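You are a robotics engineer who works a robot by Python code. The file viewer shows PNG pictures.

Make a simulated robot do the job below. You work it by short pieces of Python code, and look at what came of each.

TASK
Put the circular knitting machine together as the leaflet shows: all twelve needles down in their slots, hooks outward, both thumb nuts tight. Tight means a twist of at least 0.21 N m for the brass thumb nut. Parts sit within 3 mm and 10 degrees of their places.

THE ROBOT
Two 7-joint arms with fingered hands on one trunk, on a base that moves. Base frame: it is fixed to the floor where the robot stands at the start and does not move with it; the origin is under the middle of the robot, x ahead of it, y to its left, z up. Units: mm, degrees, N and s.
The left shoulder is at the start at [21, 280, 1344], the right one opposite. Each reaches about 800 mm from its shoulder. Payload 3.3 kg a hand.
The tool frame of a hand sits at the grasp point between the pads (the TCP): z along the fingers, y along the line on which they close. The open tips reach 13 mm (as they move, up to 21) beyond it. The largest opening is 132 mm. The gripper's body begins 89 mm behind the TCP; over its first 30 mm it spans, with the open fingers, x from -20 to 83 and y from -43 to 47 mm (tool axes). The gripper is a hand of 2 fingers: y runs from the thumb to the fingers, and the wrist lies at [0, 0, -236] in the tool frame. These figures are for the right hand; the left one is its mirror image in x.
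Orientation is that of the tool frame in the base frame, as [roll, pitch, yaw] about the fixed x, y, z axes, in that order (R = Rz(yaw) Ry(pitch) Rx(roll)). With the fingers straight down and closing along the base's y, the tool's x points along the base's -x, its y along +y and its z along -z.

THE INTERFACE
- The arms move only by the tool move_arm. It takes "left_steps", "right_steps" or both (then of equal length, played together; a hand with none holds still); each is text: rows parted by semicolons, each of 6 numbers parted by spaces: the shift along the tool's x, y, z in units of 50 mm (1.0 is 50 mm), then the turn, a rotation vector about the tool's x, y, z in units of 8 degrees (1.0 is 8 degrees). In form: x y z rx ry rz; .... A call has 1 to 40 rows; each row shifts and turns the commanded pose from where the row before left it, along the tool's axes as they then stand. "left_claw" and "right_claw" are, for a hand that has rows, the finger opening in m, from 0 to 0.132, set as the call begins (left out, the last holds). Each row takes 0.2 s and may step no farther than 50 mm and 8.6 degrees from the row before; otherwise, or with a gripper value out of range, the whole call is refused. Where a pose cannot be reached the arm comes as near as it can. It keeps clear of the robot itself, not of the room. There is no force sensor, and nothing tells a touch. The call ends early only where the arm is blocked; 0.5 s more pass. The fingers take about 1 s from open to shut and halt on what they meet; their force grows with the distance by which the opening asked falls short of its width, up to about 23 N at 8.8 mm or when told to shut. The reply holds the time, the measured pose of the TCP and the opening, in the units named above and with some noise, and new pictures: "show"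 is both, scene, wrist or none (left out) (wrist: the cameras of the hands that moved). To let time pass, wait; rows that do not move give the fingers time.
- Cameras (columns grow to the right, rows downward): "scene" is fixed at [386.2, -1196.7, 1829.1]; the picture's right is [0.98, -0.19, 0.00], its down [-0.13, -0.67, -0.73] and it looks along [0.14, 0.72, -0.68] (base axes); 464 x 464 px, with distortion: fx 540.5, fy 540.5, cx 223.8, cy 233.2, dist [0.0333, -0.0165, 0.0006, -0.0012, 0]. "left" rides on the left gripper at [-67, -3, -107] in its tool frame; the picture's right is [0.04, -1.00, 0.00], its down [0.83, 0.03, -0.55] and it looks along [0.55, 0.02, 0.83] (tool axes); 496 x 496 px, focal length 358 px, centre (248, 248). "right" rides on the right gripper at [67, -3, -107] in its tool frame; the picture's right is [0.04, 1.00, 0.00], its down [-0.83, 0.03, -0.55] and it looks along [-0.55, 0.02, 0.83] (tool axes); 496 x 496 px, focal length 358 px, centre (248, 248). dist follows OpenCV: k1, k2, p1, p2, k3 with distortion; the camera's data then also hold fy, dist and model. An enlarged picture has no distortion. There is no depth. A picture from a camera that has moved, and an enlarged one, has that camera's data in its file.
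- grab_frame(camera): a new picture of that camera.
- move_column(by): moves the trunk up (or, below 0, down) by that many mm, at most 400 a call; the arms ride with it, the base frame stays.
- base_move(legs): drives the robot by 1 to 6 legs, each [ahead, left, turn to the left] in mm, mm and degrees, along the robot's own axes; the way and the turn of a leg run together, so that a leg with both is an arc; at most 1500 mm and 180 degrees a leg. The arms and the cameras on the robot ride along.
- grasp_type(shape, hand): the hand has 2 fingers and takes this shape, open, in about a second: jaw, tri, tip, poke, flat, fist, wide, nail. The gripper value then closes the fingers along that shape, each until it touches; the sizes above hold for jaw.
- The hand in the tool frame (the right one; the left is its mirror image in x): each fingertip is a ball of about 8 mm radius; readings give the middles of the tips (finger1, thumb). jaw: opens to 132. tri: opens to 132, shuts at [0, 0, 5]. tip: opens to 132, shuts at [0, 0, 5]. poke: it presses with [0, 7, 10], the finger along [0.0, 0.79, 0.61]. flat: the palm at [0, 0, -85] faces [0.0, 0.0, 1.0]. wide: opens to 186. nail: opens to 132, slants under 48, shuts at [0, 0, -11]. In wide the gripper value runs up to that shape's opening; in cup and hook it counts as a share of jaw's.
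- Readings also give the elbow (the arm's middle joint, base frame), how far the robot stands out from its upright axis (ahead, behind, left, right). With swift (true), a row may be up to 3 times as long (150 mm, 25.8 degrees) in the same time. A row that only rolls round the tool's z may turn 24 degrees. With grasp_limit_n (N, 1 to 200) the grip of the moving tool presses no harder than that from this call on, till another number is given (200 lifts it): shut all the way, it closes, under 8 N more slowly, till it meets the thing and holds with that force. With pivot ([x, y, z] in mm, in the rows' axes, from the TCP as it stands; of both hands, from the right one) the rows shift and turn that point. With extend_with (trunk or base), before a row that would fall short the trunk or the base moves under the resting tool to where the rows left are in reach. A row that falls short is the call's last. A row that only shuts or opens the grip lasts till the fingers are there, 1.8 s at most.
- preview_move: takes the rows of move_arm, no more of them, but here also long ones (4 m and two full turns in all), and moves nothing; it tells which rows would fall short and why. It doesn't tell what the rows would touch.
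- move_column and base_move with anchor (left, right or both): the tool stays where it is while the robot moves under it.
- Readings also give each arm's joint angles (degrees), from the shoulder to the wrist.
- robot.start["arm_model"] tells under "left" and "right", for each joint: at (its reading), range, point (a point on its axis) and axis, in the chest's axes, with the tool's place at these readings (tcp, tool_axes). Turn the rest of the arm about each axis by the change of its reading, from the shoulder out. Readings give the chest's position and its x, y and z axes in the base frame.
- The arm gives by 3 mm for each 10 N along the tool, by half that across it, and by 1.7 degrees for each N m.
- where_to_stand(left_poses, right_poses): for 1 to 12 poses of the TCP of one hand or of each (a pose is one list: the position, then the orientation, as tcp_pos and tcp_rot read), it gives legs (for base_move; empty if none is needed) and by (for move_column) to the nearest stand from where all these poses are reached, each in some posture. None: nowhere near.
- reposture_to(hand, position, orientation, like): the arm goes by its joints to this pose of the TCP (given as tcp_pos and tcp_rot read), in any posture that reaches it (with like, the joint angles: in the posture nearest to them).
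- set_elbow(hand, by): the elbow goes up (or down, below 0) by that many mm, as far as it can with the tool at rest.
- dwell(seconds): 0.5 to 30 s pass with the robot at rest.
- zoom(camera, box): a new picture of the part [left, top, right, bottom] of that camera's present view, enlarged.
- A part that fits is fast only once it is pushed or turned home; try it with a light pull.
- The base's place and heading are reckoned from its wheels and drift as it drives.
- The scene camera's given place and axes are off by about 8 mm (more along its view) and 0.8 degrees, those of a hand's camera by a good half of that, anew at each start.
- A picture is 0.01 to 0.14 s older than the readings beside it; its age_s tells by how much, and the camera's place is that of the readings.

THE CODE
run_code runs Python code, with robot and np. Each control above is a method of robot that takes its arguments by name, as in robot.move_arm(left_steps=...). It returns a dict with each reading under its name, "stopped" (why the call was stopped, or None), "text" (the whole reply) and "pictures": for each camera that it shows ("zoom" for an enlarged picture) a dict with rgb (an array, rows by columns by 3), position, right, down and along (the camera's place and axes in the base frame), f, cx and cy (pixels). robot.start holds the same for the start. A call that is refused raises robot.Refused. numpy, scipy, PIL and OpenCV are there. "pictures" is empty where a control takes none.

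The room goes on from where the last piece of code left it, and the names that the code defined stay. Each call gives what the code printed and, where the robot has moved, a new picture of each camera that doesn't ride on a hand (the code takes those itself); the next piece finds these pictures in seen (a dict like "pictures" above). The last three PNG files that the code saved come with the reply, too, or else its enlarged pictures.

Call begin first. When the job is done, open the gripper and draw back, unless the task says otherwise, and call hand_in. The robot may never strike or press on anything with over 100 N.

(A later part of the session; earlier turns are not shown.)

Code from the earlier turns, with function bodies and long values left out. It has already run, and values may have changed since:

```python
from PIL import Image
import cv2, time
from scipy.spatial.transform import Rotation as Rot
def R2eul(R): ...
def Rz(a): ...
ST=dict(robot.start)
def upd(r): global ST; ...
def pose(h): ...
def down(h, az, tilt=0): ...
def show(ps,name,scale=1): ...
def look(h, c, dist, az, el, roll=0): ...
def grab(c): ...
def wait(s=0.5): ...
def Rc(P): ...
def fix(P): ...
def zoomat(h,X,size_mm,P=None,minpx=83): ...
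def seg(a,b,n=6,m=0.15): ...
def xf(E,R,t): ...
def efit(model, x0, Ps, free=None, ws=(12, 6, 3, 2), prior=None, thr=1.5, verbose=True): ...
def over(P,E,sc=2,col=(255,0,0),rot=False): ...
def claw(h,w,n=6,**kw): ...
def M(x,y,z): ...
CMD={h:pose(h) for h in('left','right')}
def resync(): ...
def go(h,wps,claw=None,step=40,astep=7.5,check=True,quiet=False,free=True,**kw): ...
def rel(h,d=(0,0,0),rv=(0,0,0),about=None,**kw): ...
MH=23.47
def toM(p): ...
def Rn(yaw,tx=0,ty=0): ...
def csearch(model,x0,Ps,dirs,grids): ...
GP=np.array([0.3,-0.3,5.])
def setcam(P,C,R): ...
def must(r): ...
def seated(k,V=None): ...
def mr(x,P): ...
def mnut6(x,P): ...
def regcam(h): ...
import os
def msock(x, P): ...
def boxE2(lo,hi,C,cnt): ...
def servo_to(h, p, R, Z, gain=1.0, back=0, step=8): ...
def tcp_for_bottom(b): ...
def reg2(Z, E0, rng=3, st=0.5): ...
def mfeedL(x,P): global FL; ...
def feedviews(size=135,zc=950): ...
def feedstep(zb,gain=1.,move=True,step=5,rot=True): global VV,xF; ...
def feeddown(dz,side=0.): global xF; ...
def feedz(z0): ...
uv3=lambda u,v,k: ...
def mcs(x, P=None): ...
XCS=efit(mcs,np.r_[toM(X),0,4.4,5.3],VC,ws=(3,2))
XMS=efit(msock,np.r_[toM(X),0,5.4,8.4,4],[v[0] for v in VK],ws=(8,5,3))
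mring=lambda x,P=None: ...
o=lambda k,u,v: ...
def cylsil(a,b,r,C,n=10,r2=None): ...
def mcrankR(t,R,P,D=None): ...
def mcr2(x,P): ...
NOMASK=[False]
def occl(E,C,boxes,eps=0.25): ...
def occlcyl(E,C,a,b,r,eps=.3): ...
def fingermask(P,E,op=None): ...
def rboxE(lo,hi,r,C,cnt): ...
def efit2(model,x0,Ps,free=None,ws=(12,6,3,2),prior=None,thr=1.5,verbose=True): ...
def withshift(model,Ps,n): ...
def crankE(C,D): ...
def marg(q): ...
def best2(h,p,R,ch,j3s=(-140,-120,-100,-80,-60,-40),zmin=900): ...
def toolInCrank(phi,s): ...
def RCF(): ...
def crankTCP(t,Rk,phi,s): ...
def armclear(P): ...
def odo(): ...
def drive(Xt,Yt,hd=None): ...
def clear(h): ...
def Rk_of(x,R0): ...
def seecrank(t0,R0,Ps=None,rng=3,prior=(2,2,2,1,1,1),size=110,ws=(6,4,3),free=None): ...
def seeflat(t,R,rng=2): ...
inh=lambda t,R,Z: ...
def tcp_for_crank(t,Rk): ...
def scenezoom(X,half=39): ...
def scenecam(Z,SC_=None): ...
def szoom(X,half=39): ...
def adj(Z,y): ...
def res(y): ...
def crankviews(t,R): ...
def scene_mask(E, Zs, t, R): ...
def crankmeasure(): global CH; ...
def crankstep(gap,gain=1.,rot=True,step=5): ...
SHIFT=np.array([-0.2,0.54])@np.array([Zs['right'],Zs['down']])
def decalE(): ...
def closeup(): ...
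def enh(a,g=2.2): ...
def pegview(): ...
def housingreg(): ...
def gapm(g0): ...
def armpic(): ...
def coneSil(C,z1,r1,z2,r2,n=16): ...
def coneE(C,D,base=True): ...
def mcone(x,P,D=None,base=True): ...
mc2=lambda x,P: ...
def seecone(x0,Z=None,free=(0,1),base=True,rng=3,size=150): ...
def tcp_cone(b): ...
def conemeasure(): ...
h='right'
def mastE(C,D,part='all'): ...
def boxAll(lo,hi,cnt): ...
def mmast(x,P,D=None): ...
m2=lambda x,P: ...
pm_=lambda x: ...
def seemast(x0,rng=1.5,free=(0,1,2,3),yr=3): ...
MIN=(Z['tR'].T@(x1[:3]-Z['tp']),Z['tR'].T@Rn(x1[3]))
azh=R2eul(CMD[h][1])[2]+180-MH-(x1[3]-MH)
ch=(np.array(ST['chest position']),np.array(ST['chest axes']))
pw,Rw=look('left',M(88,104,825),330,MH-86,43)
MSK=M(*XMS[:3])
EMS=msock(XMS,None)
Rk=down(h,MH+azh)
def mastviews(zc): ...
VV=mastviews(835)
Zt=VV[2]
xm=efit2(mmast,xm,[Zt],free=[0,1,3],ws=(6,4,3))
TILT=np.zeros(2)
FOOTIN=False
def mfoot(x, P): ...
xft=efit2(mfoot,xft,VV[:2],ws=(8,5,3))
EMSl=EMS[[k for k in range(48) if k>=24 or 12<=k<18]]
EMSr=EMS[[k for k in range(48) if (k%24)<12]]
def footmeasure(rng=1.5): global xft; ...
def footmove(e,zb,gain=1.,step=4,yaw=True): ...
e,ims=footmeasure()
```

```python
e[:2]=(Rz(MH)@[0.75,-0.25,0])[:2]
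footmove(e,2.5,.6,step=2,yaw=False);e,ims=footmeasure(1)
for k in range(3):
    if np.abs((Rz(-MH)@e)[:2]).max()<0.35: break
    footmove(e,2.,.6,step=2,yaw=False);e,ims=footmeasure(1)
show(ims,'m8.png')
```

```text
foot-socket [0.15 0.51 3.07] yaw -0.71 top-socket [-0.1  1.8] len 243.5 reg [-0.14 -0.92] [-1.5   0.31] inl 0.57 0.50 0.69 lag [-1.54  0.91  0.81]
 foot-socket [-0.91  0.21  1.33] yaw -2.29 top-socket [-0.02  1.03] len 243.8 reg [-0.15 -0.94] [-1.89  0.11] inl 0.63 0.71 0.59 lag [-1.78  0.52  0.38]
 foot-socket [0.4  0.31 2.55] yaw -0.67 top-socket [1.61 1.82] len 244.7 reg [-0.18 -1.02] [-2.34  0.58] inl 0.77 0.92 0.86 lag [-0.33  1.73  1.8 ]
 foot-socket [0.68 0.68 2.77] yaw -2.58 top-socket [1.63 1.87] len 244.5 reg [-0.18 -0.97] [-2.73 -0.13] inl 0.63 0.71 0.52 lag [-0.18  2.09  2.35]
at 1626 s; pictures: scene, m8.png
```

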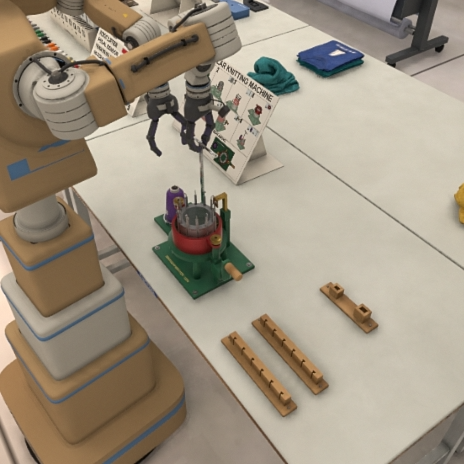

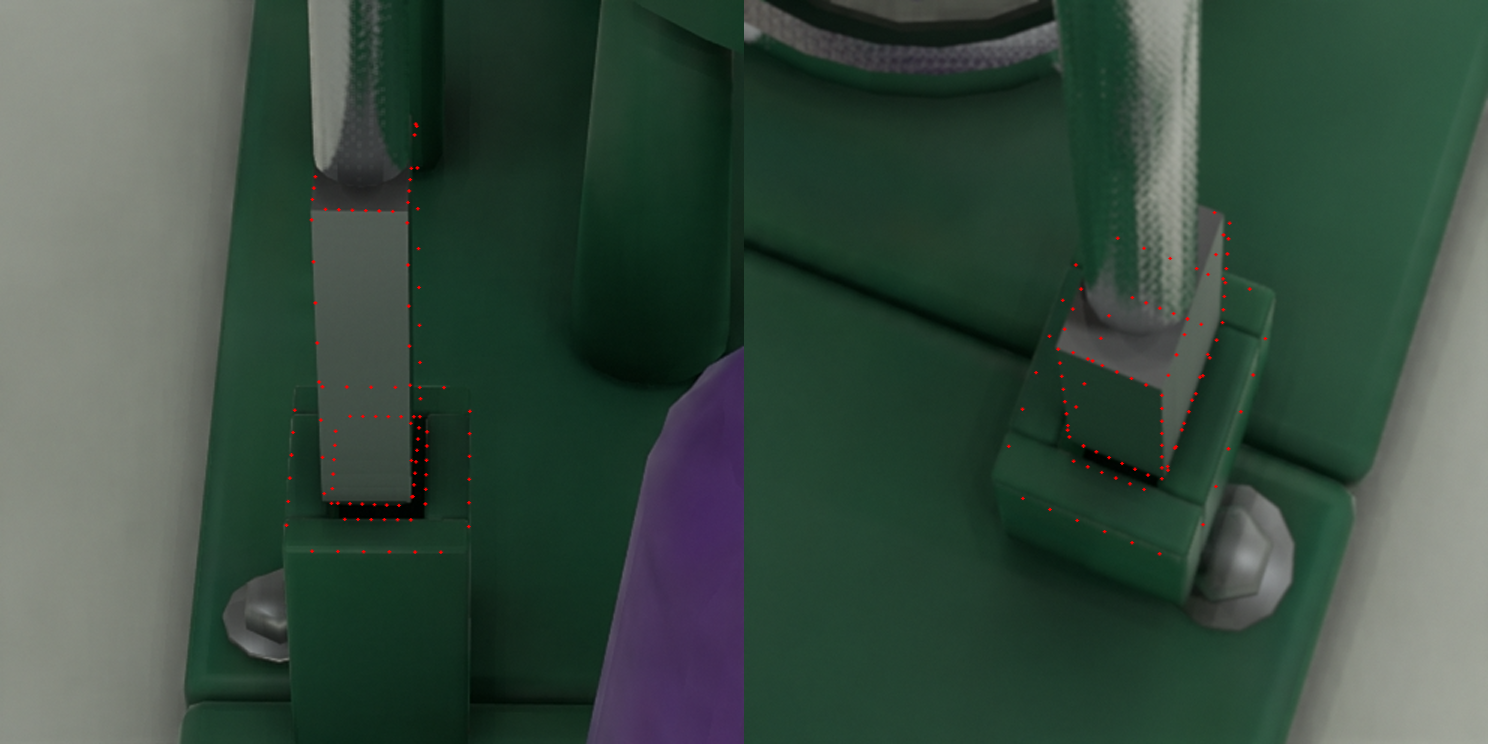

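```python
a_,b_,w_=XMS[4:7];A_,B_=a_+w_,b_+w_
EMSr=xf(np.vstack([seg([-A_,-B_,0],[A_,-B_,0],10,.1),seg([A_,-B_,0],[A_,B_,0],12,.08),seg([a_+.8,-b_,0],[A_,-b_,0],3,.2),seg([-A_,-B_,0],[-A_,-b_,0],3,.2),seg([a_+1,B_,0],[A_,B_,0],2,.3)]),Rz(MH+XMS[3]),MSK)
EMSl=xf(np.vstack([seg([-A_,B_,0],[A_,B_,0],8,.1),seg([-A_,b_,0],[A_,b_,0],8,.1),seg([A_,-B_,0],[A_,B_,0],8,.08),seg([-A_,-B_,0],[-A_,B_,0],8,.08)]),Rz(MH+XMS[3]),MSK)
def footmeasure(rng=1.5):
    global xft
    zc=max(xft[2],MSK[2])+12
    Zl=zoomat('left',M(85,104,zc),85);Zl,a,i=reg2(Zl,EMSl,2.,.25)
    P=grab(h);F=fix(P);Zr=zoomat(h,M(85,104,zc-4),55,P);Zr,b,j=reg2(Zr,EMSr,3.5,.25);V=[Zl,Zr]
    xt,Zt=seemast(np.r_[F['tp']+F['tR']@MIN[0],R2eul(F['tR']@MIN[1])[2],0,0],rng=.5,yr=3,free=(0,1,3));k=efit.inl;xft[3]=xt[3]
    x=csearch(mfoot,xft,V,np.c_[Rz(MH).T,np.zeros((3,2))],[np.arange(-rng,rng+.1,.375)]*2+[np.arange(-1.5,1.6,.75)])
    x=efit2(mfoot,x,V,free=[0,1,2],ws=(5,3,2.5),verbose=False);xft=x;e=x[:3]-MSK;top=F['tp']+F['tR']@MIN[0]
    print(' foot-socket',Rz(-MH)@e,'yaw %.2f'%(x[3]-MH),'top-socket',(Rz(-MH)@(top-MSK))[:2],'len %.1f'%(top[2]-x[2]),'reg',a,b,'inl %.2f %.2f %.2f %.2f'%(i,j,k,efit.inl),'lag',pose(h)[0]-CMD[h][0])
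    return e,[over(Z,np.vstack([mfoot(x,Z),E_]),1.5,rot=True) for Z,E_ in zip(V,(EMSl,EMSr))]
e,ims=footmeasure();show(ims,'m9.png')
```

```text
foot-socket [ 0.97 -0.17  2.17] yaw -0.77 top-socket [1.63 1.87] len 245.1 reg [-0.14 -1.12] [-2.59  0.95] inl 0.62 0.90 0.50 0.75 lag [-0.18  2.09  2.35]
at 1626 s; pictures: m9.png
```

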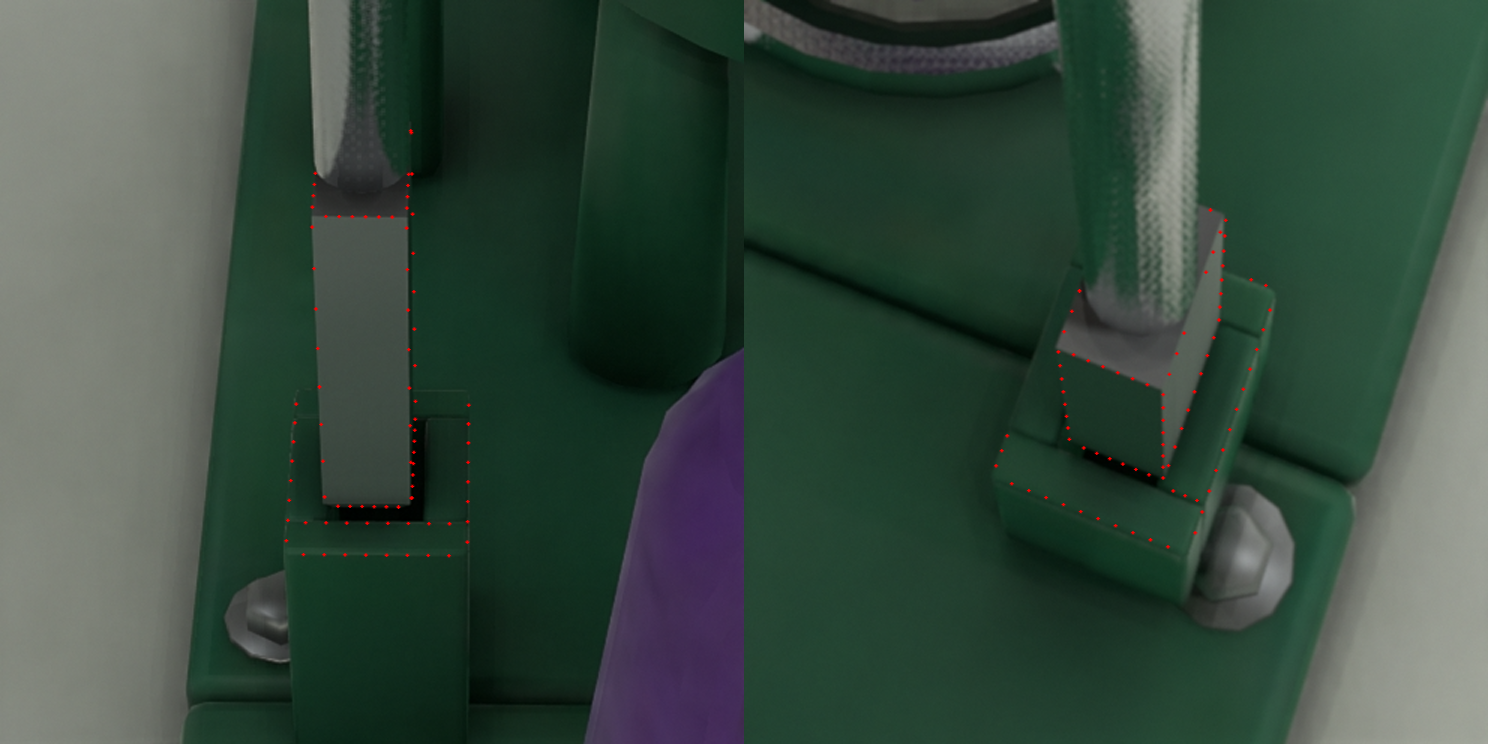

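```python
def lastmove(d): 
    must(rel(h,Rz(MH)@np.array(d,float),step=2,quiet=True));wait();xft[:3]+=Rz(MH)@np.array(d,float)
for k in range(6):
    em=Rz(-MH)@e;ok=np.abs(em[:2]).max()<0.5
    if em[2]<-1: break
    dz=-(em[2]+1.5) if ok else -max(0,min(0.6,em[2]-1.5))
    lastmove([-em[0]*.6,-em[1]*.6,dz]);e,ims=footmeasure(1.1)
    if pose(h)[0][2]-CMD[h][0][2]>4: break
show(ims,'m10.png')
```

```text
foot-socket [0.51 0.05 1.18] yaw -0.77 top-socket [-0.53  2.04] len 244.2 reg [-0.16 -1.12] [-1.37  1.56] inl 0.62 0.90 0.49 0.69 lag [-1.9   1.82  0.75]
 foot-socket [-0.71  0.03  1.17] yaw -0.78 top-socket [-0.14  2.34] len 244.9 reg [-0.13 -1.14] [-2.17  1.55] inl 0.66 0.83 0.55 0.85 lag [-1.43  1.76  1.45]
 foot-socket [-0.33 -0.17  1.32] yaw -0.78 top-socket [0.1  1.87] len 244.7 reg [ 0.2  -1.11] [-2.17  1.49] inl 0.59 0.90 0.53 0.56 lag [-1.43  1.22  1.45]
 foot-socket [ 0.29  0.06 -0.69] yaw -0.75 top-socket [0.82 1.13] len 243.2 reg [-0.15 -1.14] [-2.19 -0.07] inl 0.69 0.87 0.46 0.66 lag [0.12 0.55 1.57]
 foot-socket [ 0.25 -0.26 -2.46] yaw -0.74 top-socket [-0.03  1.32] len 243.9 reg [-0.15 -1.12] [-1.44  1.01] inl 0.78 0.90 0.52 0.73 lag [-2.03  0.75 -0.12]
at 1630 s; pictures: scene, m10.png
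```

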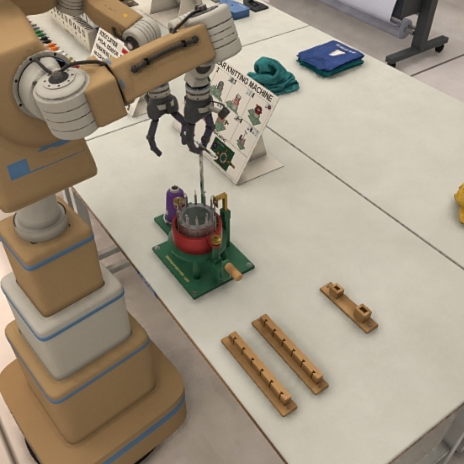

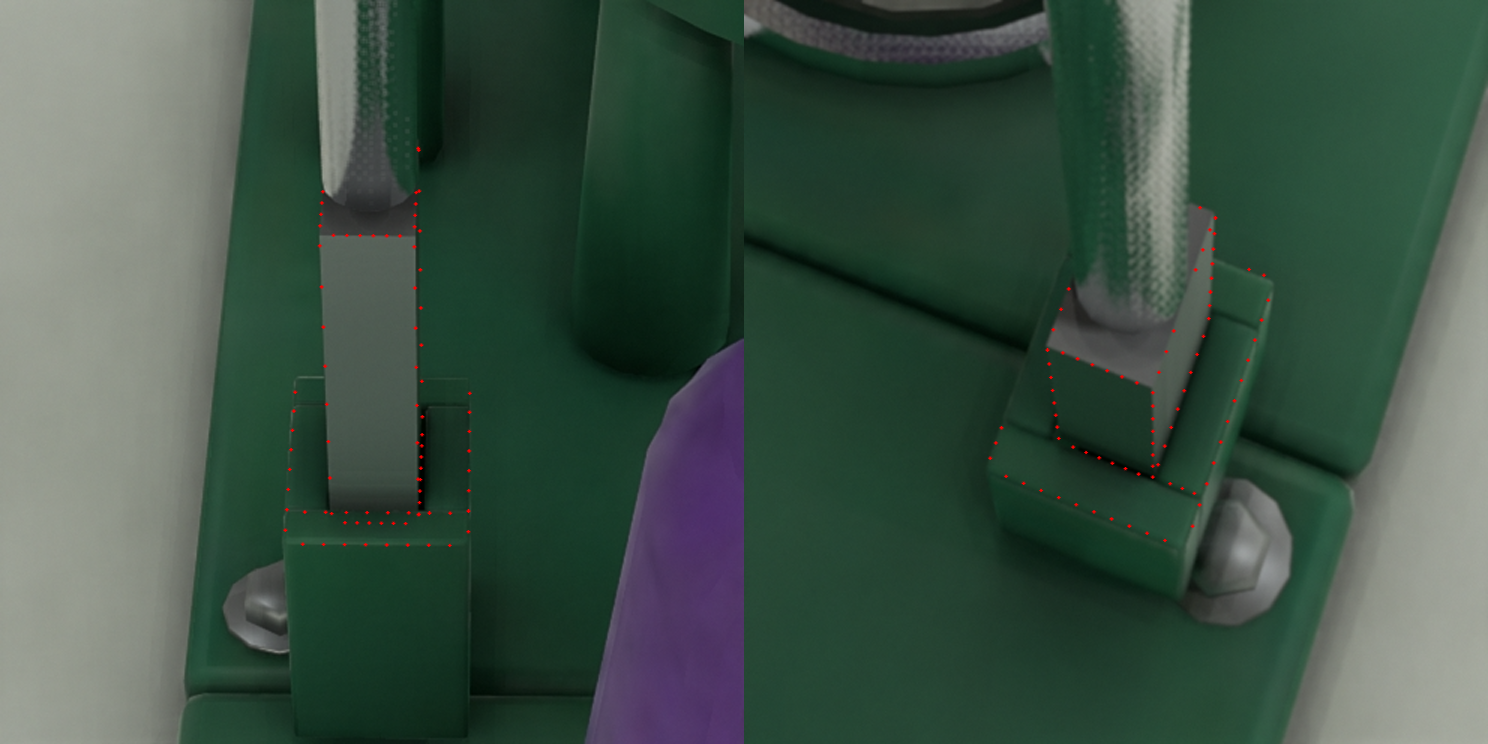

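```python
FOOTIN=True
def footz(dz):
    global xft
    if dz: must(rel(h,[0,0,-dz],step=2,quiet=True));wait();xft[2]-=dz
    Zl=zoomat('left',M(85,104,822),85);Zl,a,i=reg2(Zl,EMSl,2.,.25);x=np.r_[MSK[:2],xft[2:]]
    m=lambda y,P:xf(np.vstack([seg([-5,8,44],[5,8,44],14,.1),seg([5,8,44],[5,8,44-min(30,y[2]+44-MSK[2]-3) if not NOMASK[0] or True else 0],6,.1),seg([-5,8,44],[-5,8,44-min(30,y[2]+44-MSK[2]-3)],6,.1)]),Rz(MH-.5),np.r_[MSK[:2]+Rz(MH)[:2,0]*y[0],y[2]])
    y=csearch(m,[0,0,xft[2]],[Zl],np.eye(3)[[2]],[np.arange(-2,dz+2.1,.25)]);y=efit(m,y,[Zl],free=[0,2],ws=(4,3),verbose=False);xft[2]=y[2]
    lag=pose(h)[0]-CMD[h][0];print(' depth %.2f side %.2f inl %.2f %.2f'%(MSK[2]-y[2],y[0],i,efit.inl),'lag',lag);return over(Zl,m(y,Zl),1.3,rot=True),lag[2]
ims=[]
for dz in (5,8,8,5,2.5,2.5,2,2):
    z0=xft[2];im,lg=footz(dz);ims.append(im)
    if z0-xft[2]<0.35*dz: break
show([ims[1],ims[-1]],'m11.png')
```

```text
depth 7.59 side -0.53 inl 0.81 0.96 lag [-2.43  1.55  1.18]
 depth 14.96 side -0.54 inl 0.75 0.96 lag [-1.23  0.15  0.48]
 depth 24.10 side -0.52 inl 0.78 0.88 lag [-1.83  2.65  1.58]
 depth 29.23 side 0.26 inl 0.72 0.92 lag [-1.23  1.95  0.18]
 depth 31.20 side -0.35 inl 0.75 1.00 lag [-1.83  1.15  1.98]
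 depth 32.94 side -0.03 inl 0.69 1.00 lag [-1.83  1.35  2.08]
 depth 33.11 side 0.05 inl 0.59 0.96 lag [-0.33  0.35  3.38]
at 1640 s; pictures: scene, m11.png
```

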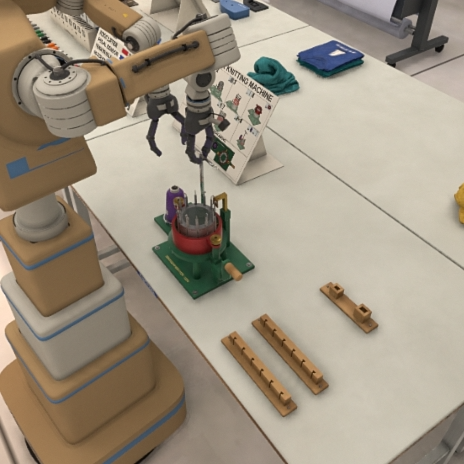

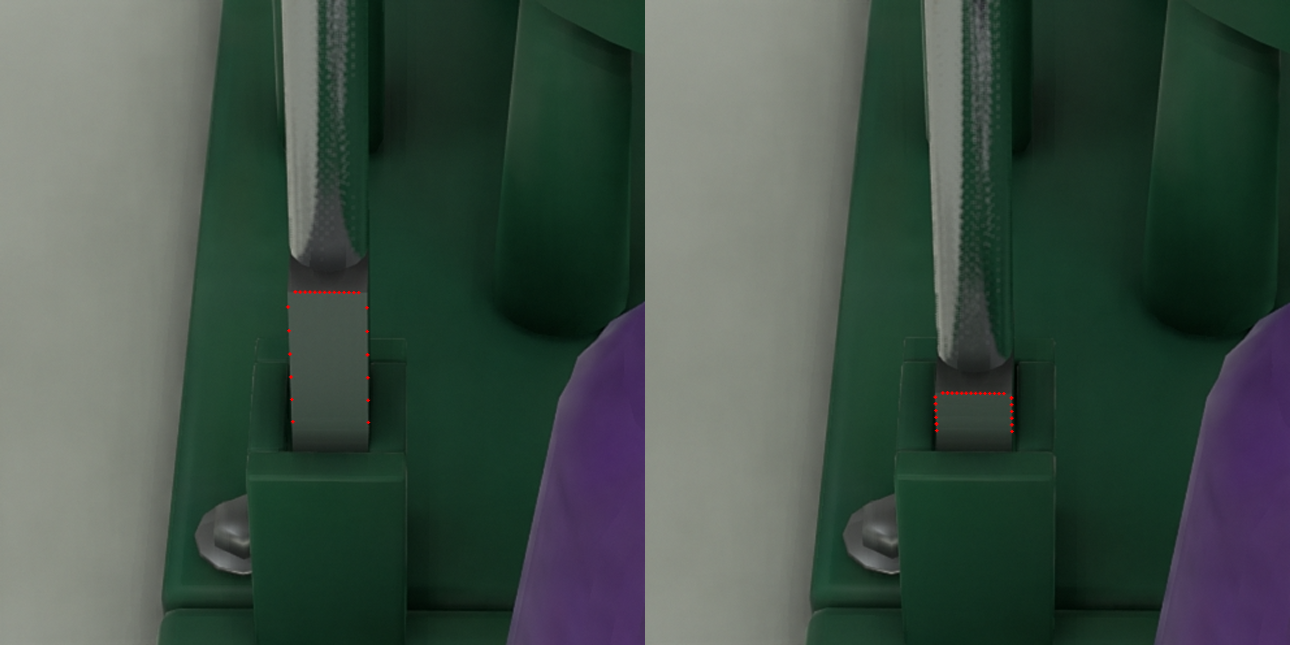

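```python
im,lg=footz(1.5)
must(rel(h,[0,0,3],step=1.5,quiet=True));wait();im,lg=footz(0)
claw(h,12,5);claw(h,36,6);wait(1)
F=fix(grab(h));xt,Zt=seemast(np.r_[F['tp']+F['tR']@MIN[0],MH,0,0],rng=2.5,yr=4.5,free=(0,1,3));print(toM(xt[:3]),xt[3]-MH,efit.inl,Zt['tR'].T@(xt[:3]-Zt['tp']))
im1=over(Zt,mmast(xt,Zt),1.2,rot=True)
must(rel(h,[0,0,35],step=7,quiet=True));must(rel(h,[0,0,40],step=20,quiet=True));wait(1);resync()
xt,Zt=seemast(xt,rng=2.5,yr=3,free=(0,1,3));print(toM(xt[:3]),xt[3]-MH,efit.inl)
im,lg=footz(0)
show([im1,over(Zt,mmast(xt,Zt),1.2,rot=True),im],'m12.png')
```

```text
depth 33.48 side -0.09 inl 0.59 1.00 lag [-0.83  0.75  4.38]
 depth 33.02 side 0.00 inl 0.59 1.00 lag [-0.23  0.45  2.08]
[  86.05  106.51 1017.88] -0.6457958771296326 0.5 [  0.56  -0.63 -10.03]
[  86.91  104.9  1017.88] 0.3081660092023526 0.5894736842105263
 depth 33.26 side -0.14 inl 0.78 1.00 lag [0. 0. 0.]
at 1650 s; pictures: scene, m12.png
```

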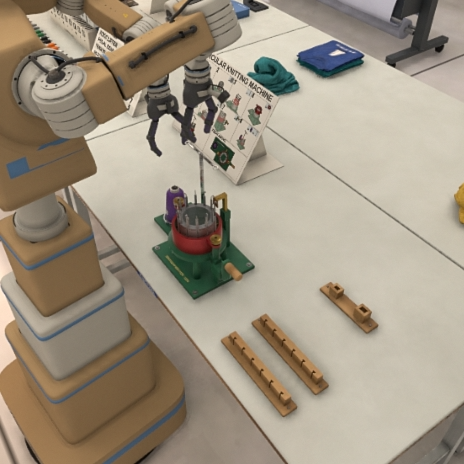

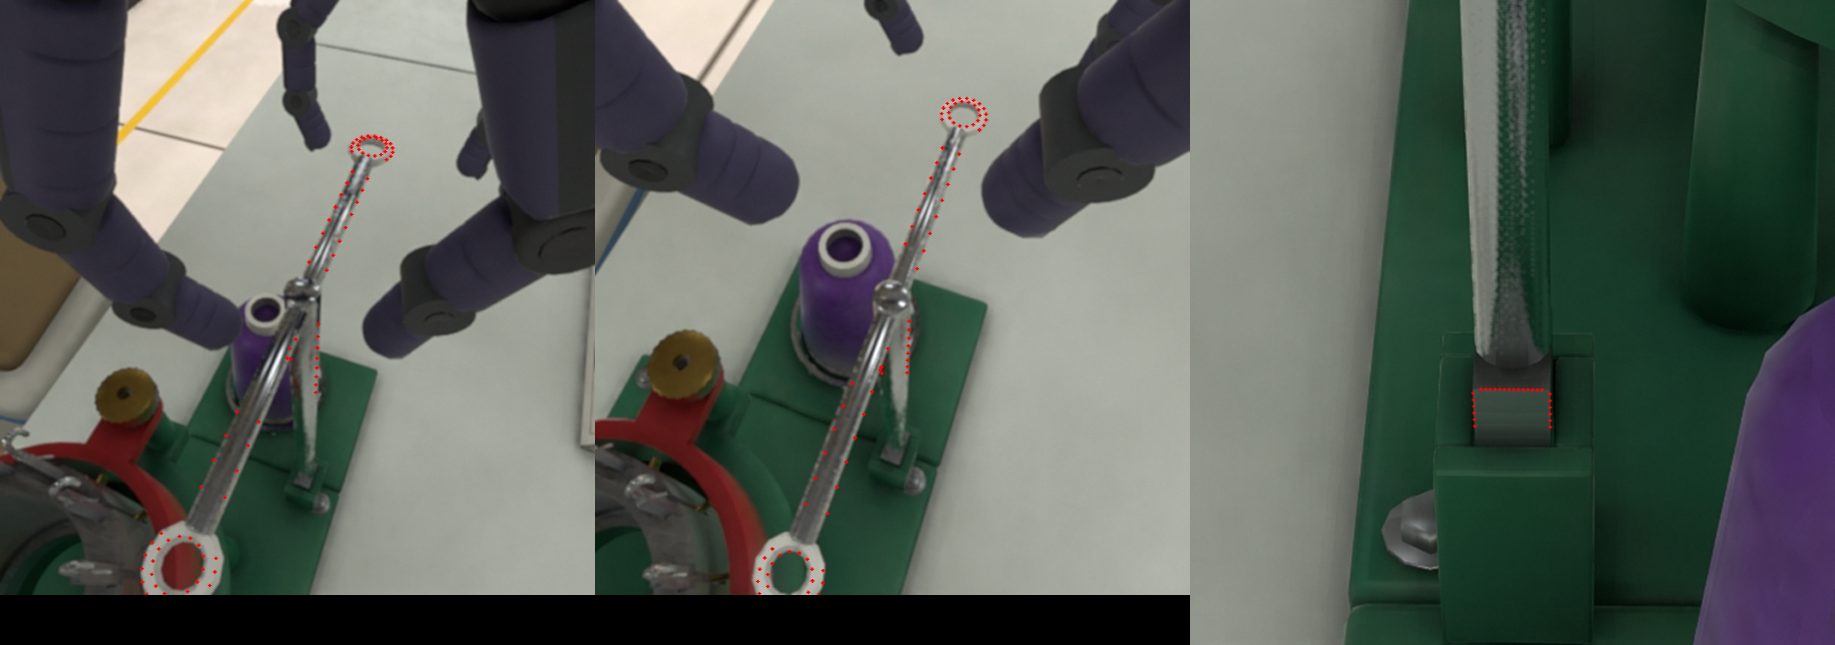

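```python
must(go('right',[(M(40,-20,1120),down('right',MH+90),25),(M(-20,-130,1080),down('right',MH+80,10),30)],claw=90));wait()
must(go('left',[(M(50,275,985),Rw,15),(M(-20,250,1030),down('left',MH-70,15),25)],claw=110));wait()
FV=[]
for hh,c,d,a_,el in (('left',(25,50,930),330,-70,35),('right',(15,10,930),310,70,40)):
    p,R=look(hh,M(*c),d,MH+a_,el);print(hh,toM(p),best2(hh,p,R,ch)[0])
    r=go(hh,[(p,R)],step=25,quiet=True);wait()
    P=grab(hh);cam=regcam(hh);W=setcam(fix(P),cam['position'],Rc(cam));Zt=setcam(zoomat(hh,M(85,104,1000),190,P),cam['position'],Rc(cam));Zt['part']='top'
    FV.append((W,cam,Zt))
show([v[0]['rgb'][::-1,::-1] for v in FV],'f1.png',1.5);show([v[1]['rgb'][::-1,::-1] for v in FV],'f2.png',1.5)
```

```text
right t=1652.5 pos=[542.4, -325.0, 1078.5] rot=[179.9, 10.1, -77.8] open=87.4 j=[119.3, 73.3, -121.6, 132.9, -72.2, 6.4, -16.0] stop=None err [-3.18  0.87 -1.5 ] [0.08 0.12 0.1 ]
left t=1654.8 pos=[404.1, 25.9, 1031.3] rot=[-179.8, -14.7, -47.9] open=107.5 j=[97.4, 5.9, -109.8, 109.1, -56.4, -6.0, 25.6] stop=None err [ 1.57 -0.28  1.3 ] [0.35 0.06 0.04]
left [ -28.72  210.18 1043.96] 13.123803891978962
right [ -30.28 -125.68 1045.41] 11.934591779771495
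at 1658 s; pictures: scene, f1.png, f2.png
```

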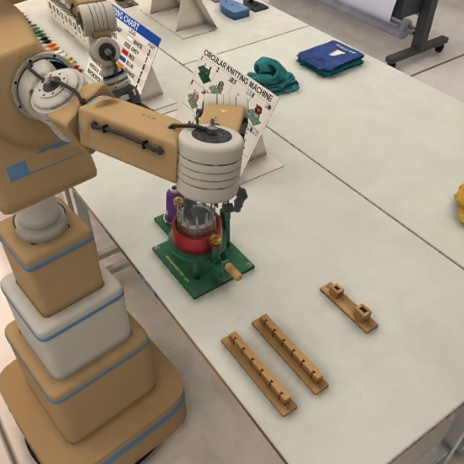

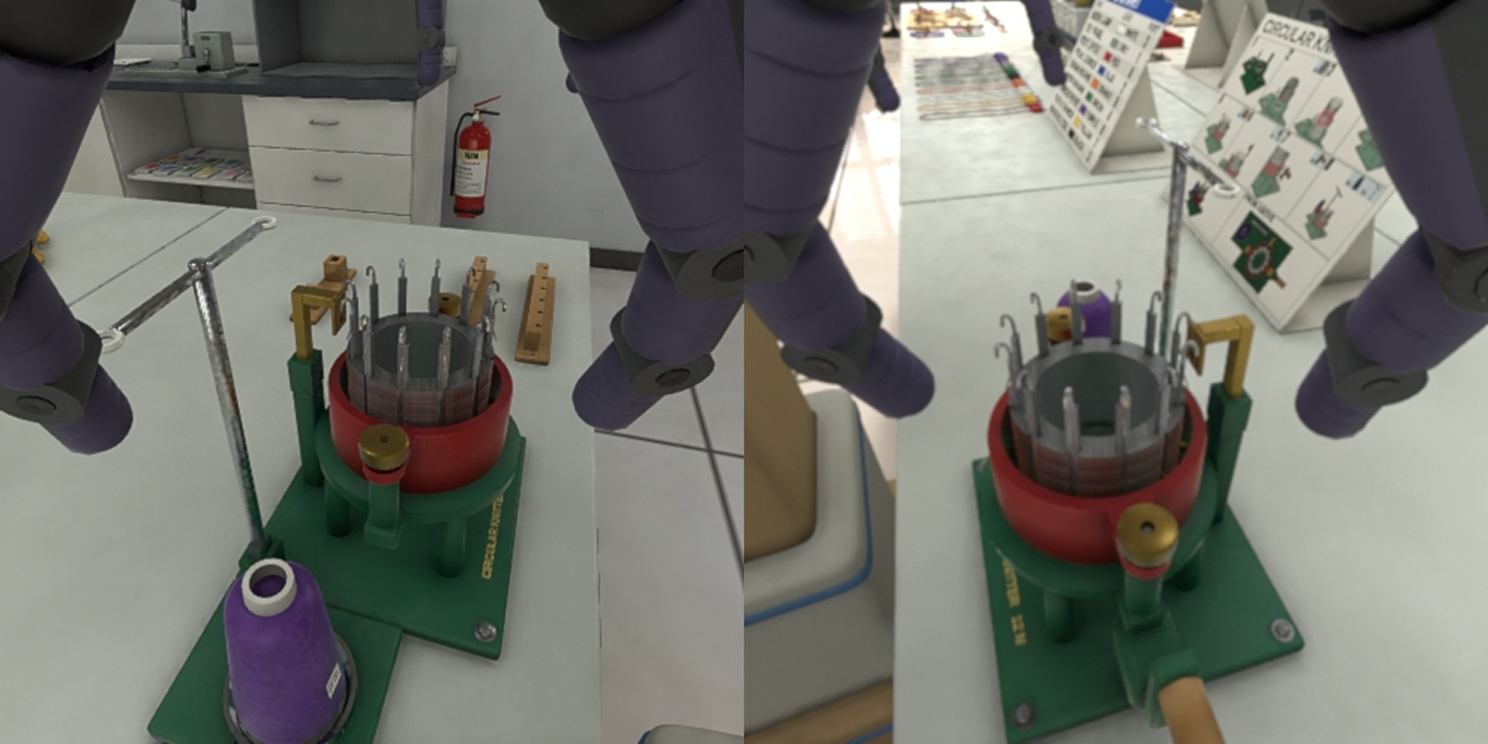

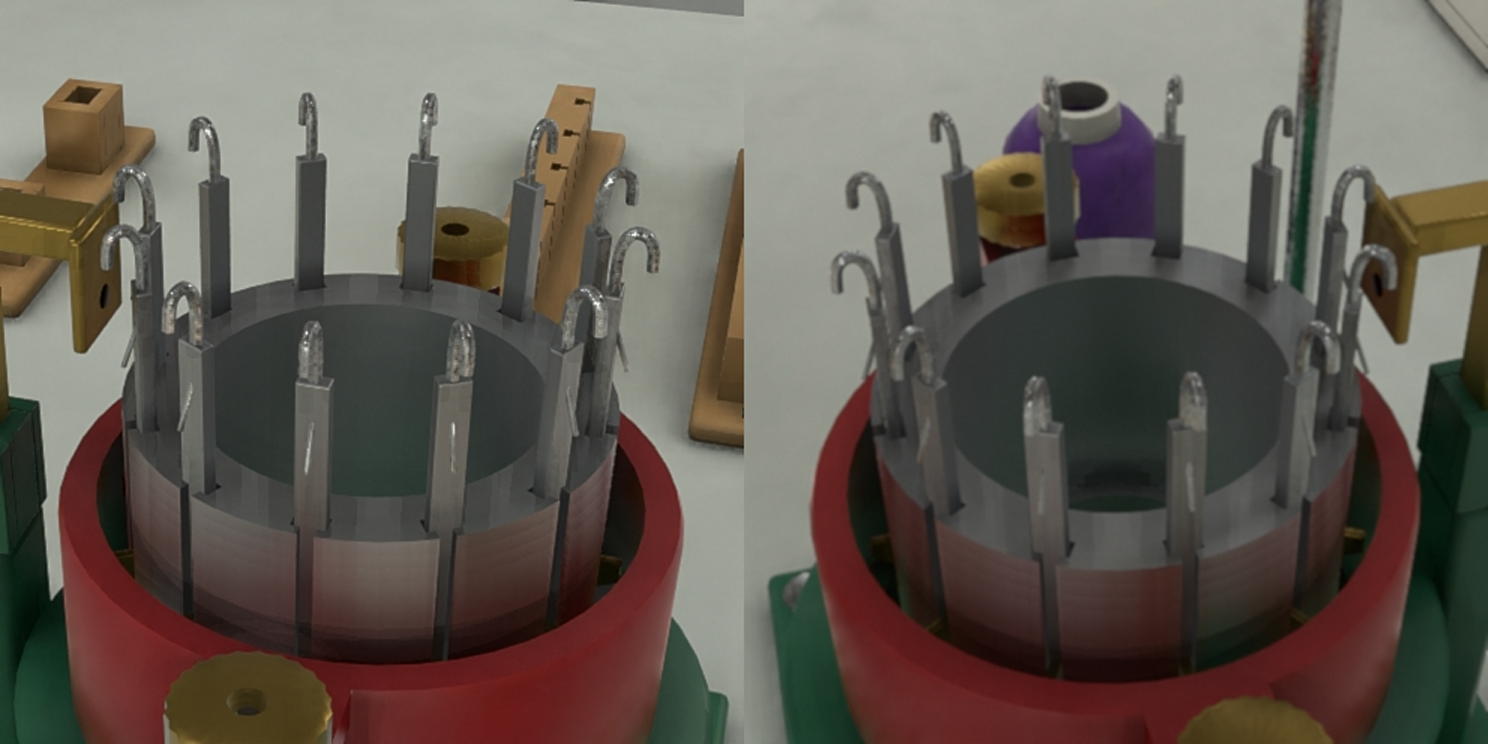

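```python
for k in range(12):
    seated(k)
x=efit2(mmast,np.r_[M(85,104.5,1018),MH,0,0],[v[2] for v in FV],free=[0,1,2,3],ws=(8,5,3));print('mast top',toM(x[:3]),x[3]-MH)
ims=[over(v[2],mmast(x,v[2]),1,rot=True) for v in FV]
for nm,c in (('left nut',M(-.5,87.5,917.8)),('right nut',M(-.6,-87.6,917.8))):
    hh='left' if nm[0]=='l' else 'right';cam=regcam(hh);Z=setcam(zoomat(hh,c-[0,0,8],60),cam['position'],Rc(cam))
    y=efit(mnut6,np.r_[c,0,0],[Z],free=[2],ws=(8,5,3),verbose=False);print(nm,'rim z %.2f'%y[2],efit.inl);ims.append(over(Z,mnut6(y,Z),1,rot=True))
show(ims,'f3.png')
```

```text
slot 0 shank top over cylinder [ 0.4  -0.   30.85] inl 0.55
slot 1 shank top over cylinder [ 0.   -0.6  30.43] inl 0.68
slot 2 shank top over cylinder [ 0.4  -0.6  31.06] inl 0.83
slot 3 shank top over cylinder [ 0.4   0.3  30.16] inl 0.83
slot 4 shank top over cylinder [ 0.   0.3 31. ] inl 0.84
slot 5 shank top over cylinder [ 0.4   0.6  30.82] inl 0.82
slot 6 shank top over cylinder [ 0.4   0.   30.83] inl 0.52
slot 7 shank top over cylinder [ 0.4  -0.3  30.79] inl 0.61
slot 8 shank top over cylinder [ 0.4  -0.6  31.35] inl 0.90
slot 9 shank top over cylinder [ 0.4   0.   30.81] inl 0.79
slot 10 shank top over cylinder [-0.4   0.3  30.86] inl 0.84
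slot 11 shank top over cylinder [ 0.4  -0.6  31.03] inl 0.86
fit [ 554.4   -68.72 1018.17   21.73    0.      0.  ] med 1.02 inl 0.47
mast top [  84.97  104.91 1018.17] -0.38020490503002335
left nut rim z 917.83 0.5568181818181818
right nut rim z 916.83 0.4772727272727273
at 1658 s; pictures: f3.png
```

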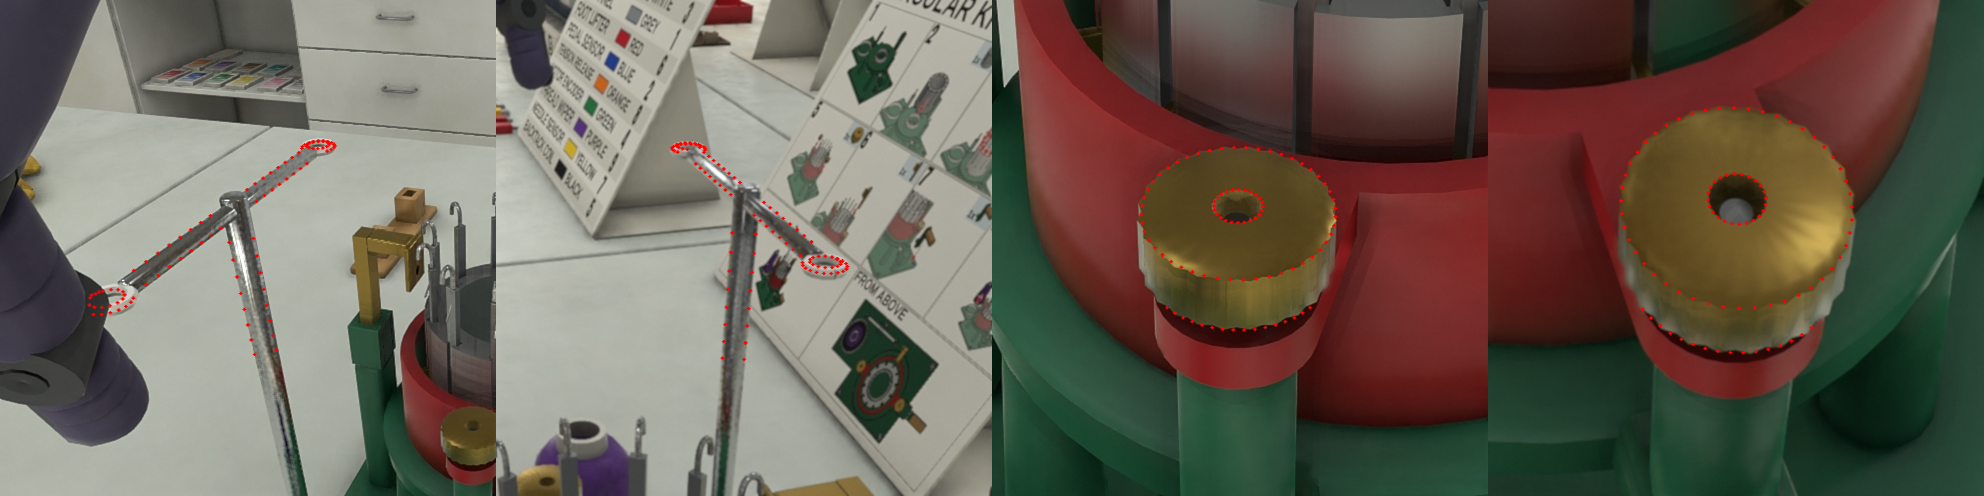

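```python
for hh in ('left','right'):
    must(rel(hh,Rz(MH)@[-10,0,25],step=15,quiet=True))
r=upd(robot.base_move(legs=[[-230,0,0]]));resync();print(r['stopped'],toM(pose('left')[0]),toM(pose('right')[0]),ST['left_opening'],ST['right_opening'])
wait(3)
Za=szoom(M(20,10,890),72);Zb=szoom(M(0,-140,845));Zb=setcam(Zb,Zb['position']-SHIFT,Rc(Zb))
t,R_,Ps=seecrank(M(*XCS[:3])+Rz(MH)@[0,-.5,0],RCF(),Ps=[Zb],rng=1,prior=(.5,2,.5,2,2,2),ws=(3,2));print('crank',toM(t),np.degrees(Rot.from_matrix(Rz(-MH)@R_@RCF().T@Rz(MH)).as_rotvec()),efit.inl)
leaf=np.array(Image.open('pics/025_zoom.png').convert('RGB'))[::-1,::-1]
show([Za['rgb'],leaf[:464]],'f4.png',1.7)
```

```text
None [-268.14  184.52 1067.6 ] [-270.16 -151.97 1070.  ] 107.5 87.4
crank [  -1.52 -129.58  824.21] [-0.6   0.27 -0.45] 0.9305555555555556
at 1665 s; pictures: scene, f4.png
```

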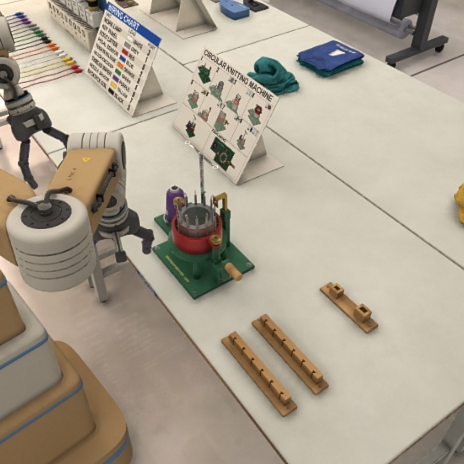

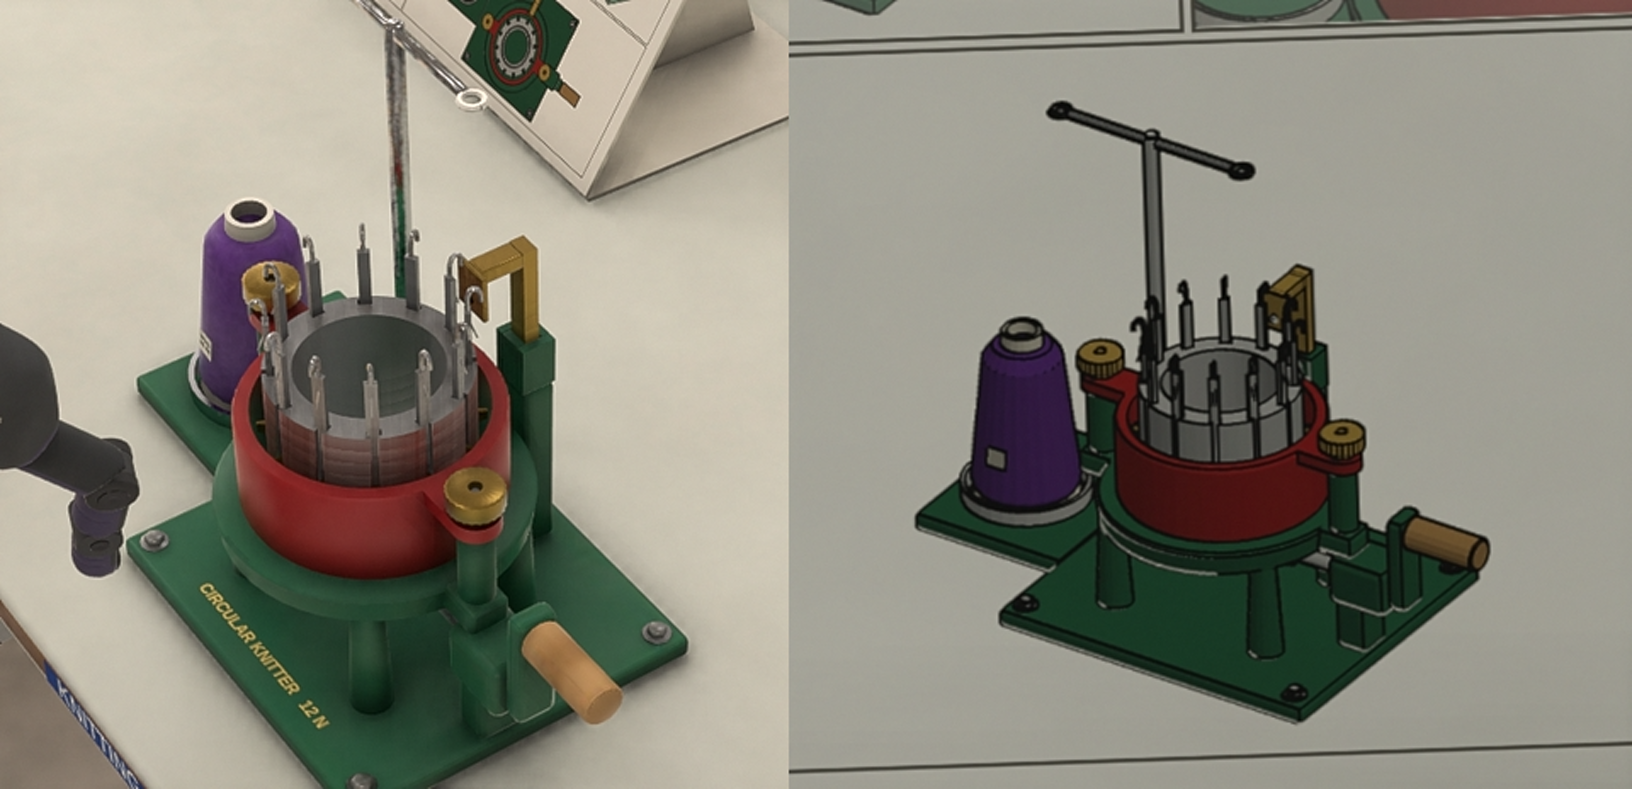

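```python
t,R_,Ps=seecrank(M(*XCS[:3])+Rz(MH)@[0,-.5,0],RCF(),Ps=[Zb],rng=0,prior=(2,2,2,2,2,2),ws=(3,2),free=[0,1,3,4,5]);print('crank, height fixed',toM(t),efit.inl)
import json
fs=sorted([f for f in os.listdir('pics') if f.endswith('zoom.png')],key=lambda f:int(f.split('_')[0]))[-330:]
now=Zb['rgb'].astype(float);c=[]
for f in fs:
    a=np.array(Image.open('pics/'+f).convert('RGB'))
    if a.shape==now.shape: c.append((np.abs(a[20:130,60:220]-now[20:130,60:220]).mean(),f))
c=[f for d,f in c if d<8];print(c[-4:])
old=np.array(Image.open('pics/'+c[-2]).convert('RGB'))
g=lambda a:cv2.cvtColor(np.ascontiguousarray(a[175:300,235:335]).astype(np.uint8),cv2.COLOR_RGB2GRAY).astype(np.float32)
print('handle shift px',cv2.phaseCorrelate(g(old),g(Zb['rgb'])))
show([old,Zb['rgb']],'f5.png',1.6)
```

```text
crank, height fixed [   0.39 -126.84  820.5 ] 0.8904109589041096
['3627_zoom.png', '3641_zoom.png', '3709_zoom.png', '4106_zoom.png']
handle shift px ((-2.886174945615494e-05, 0.5201762087824306), 0.9833550698852539)
at 1665 s; pictures: f5.png
```

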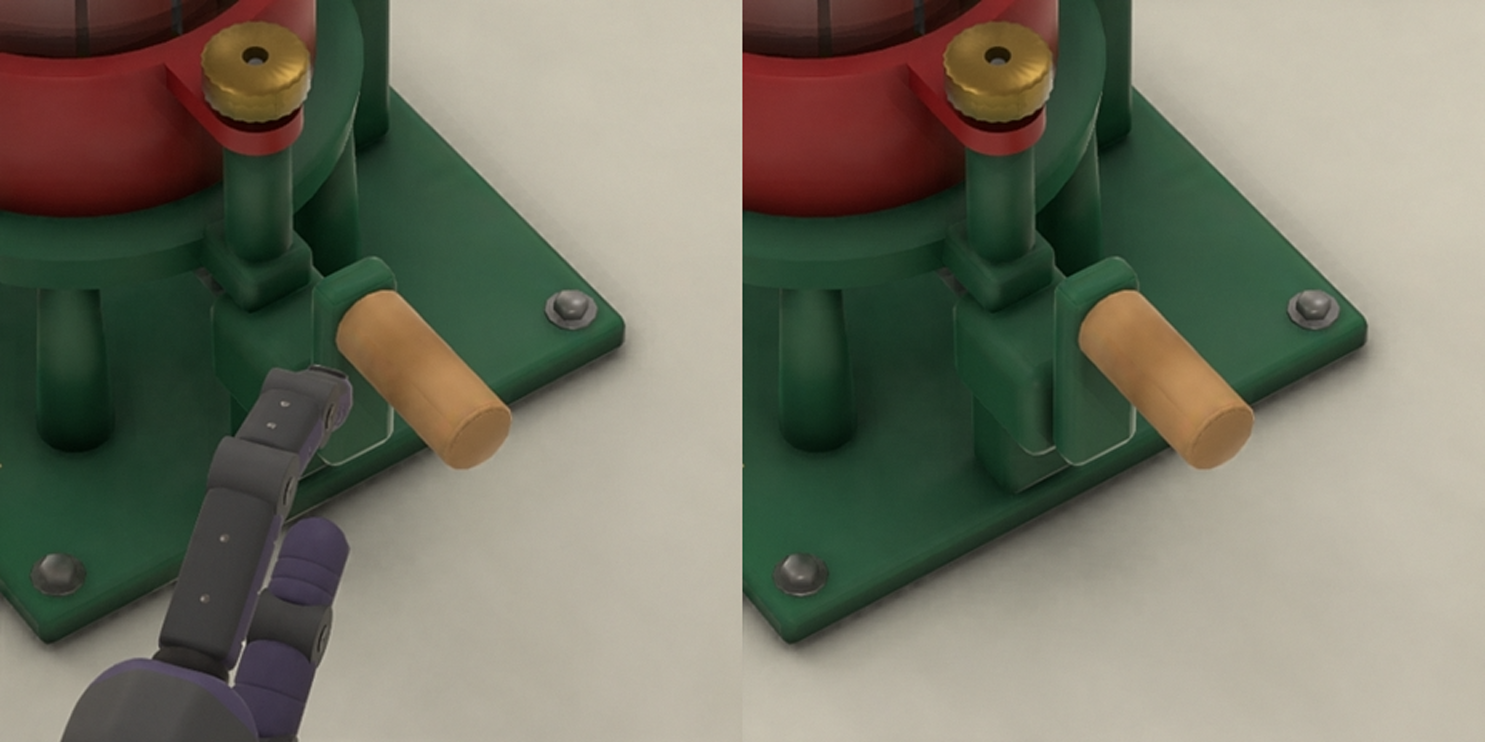

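Request:
hand_in()

```text
Handed in.
```

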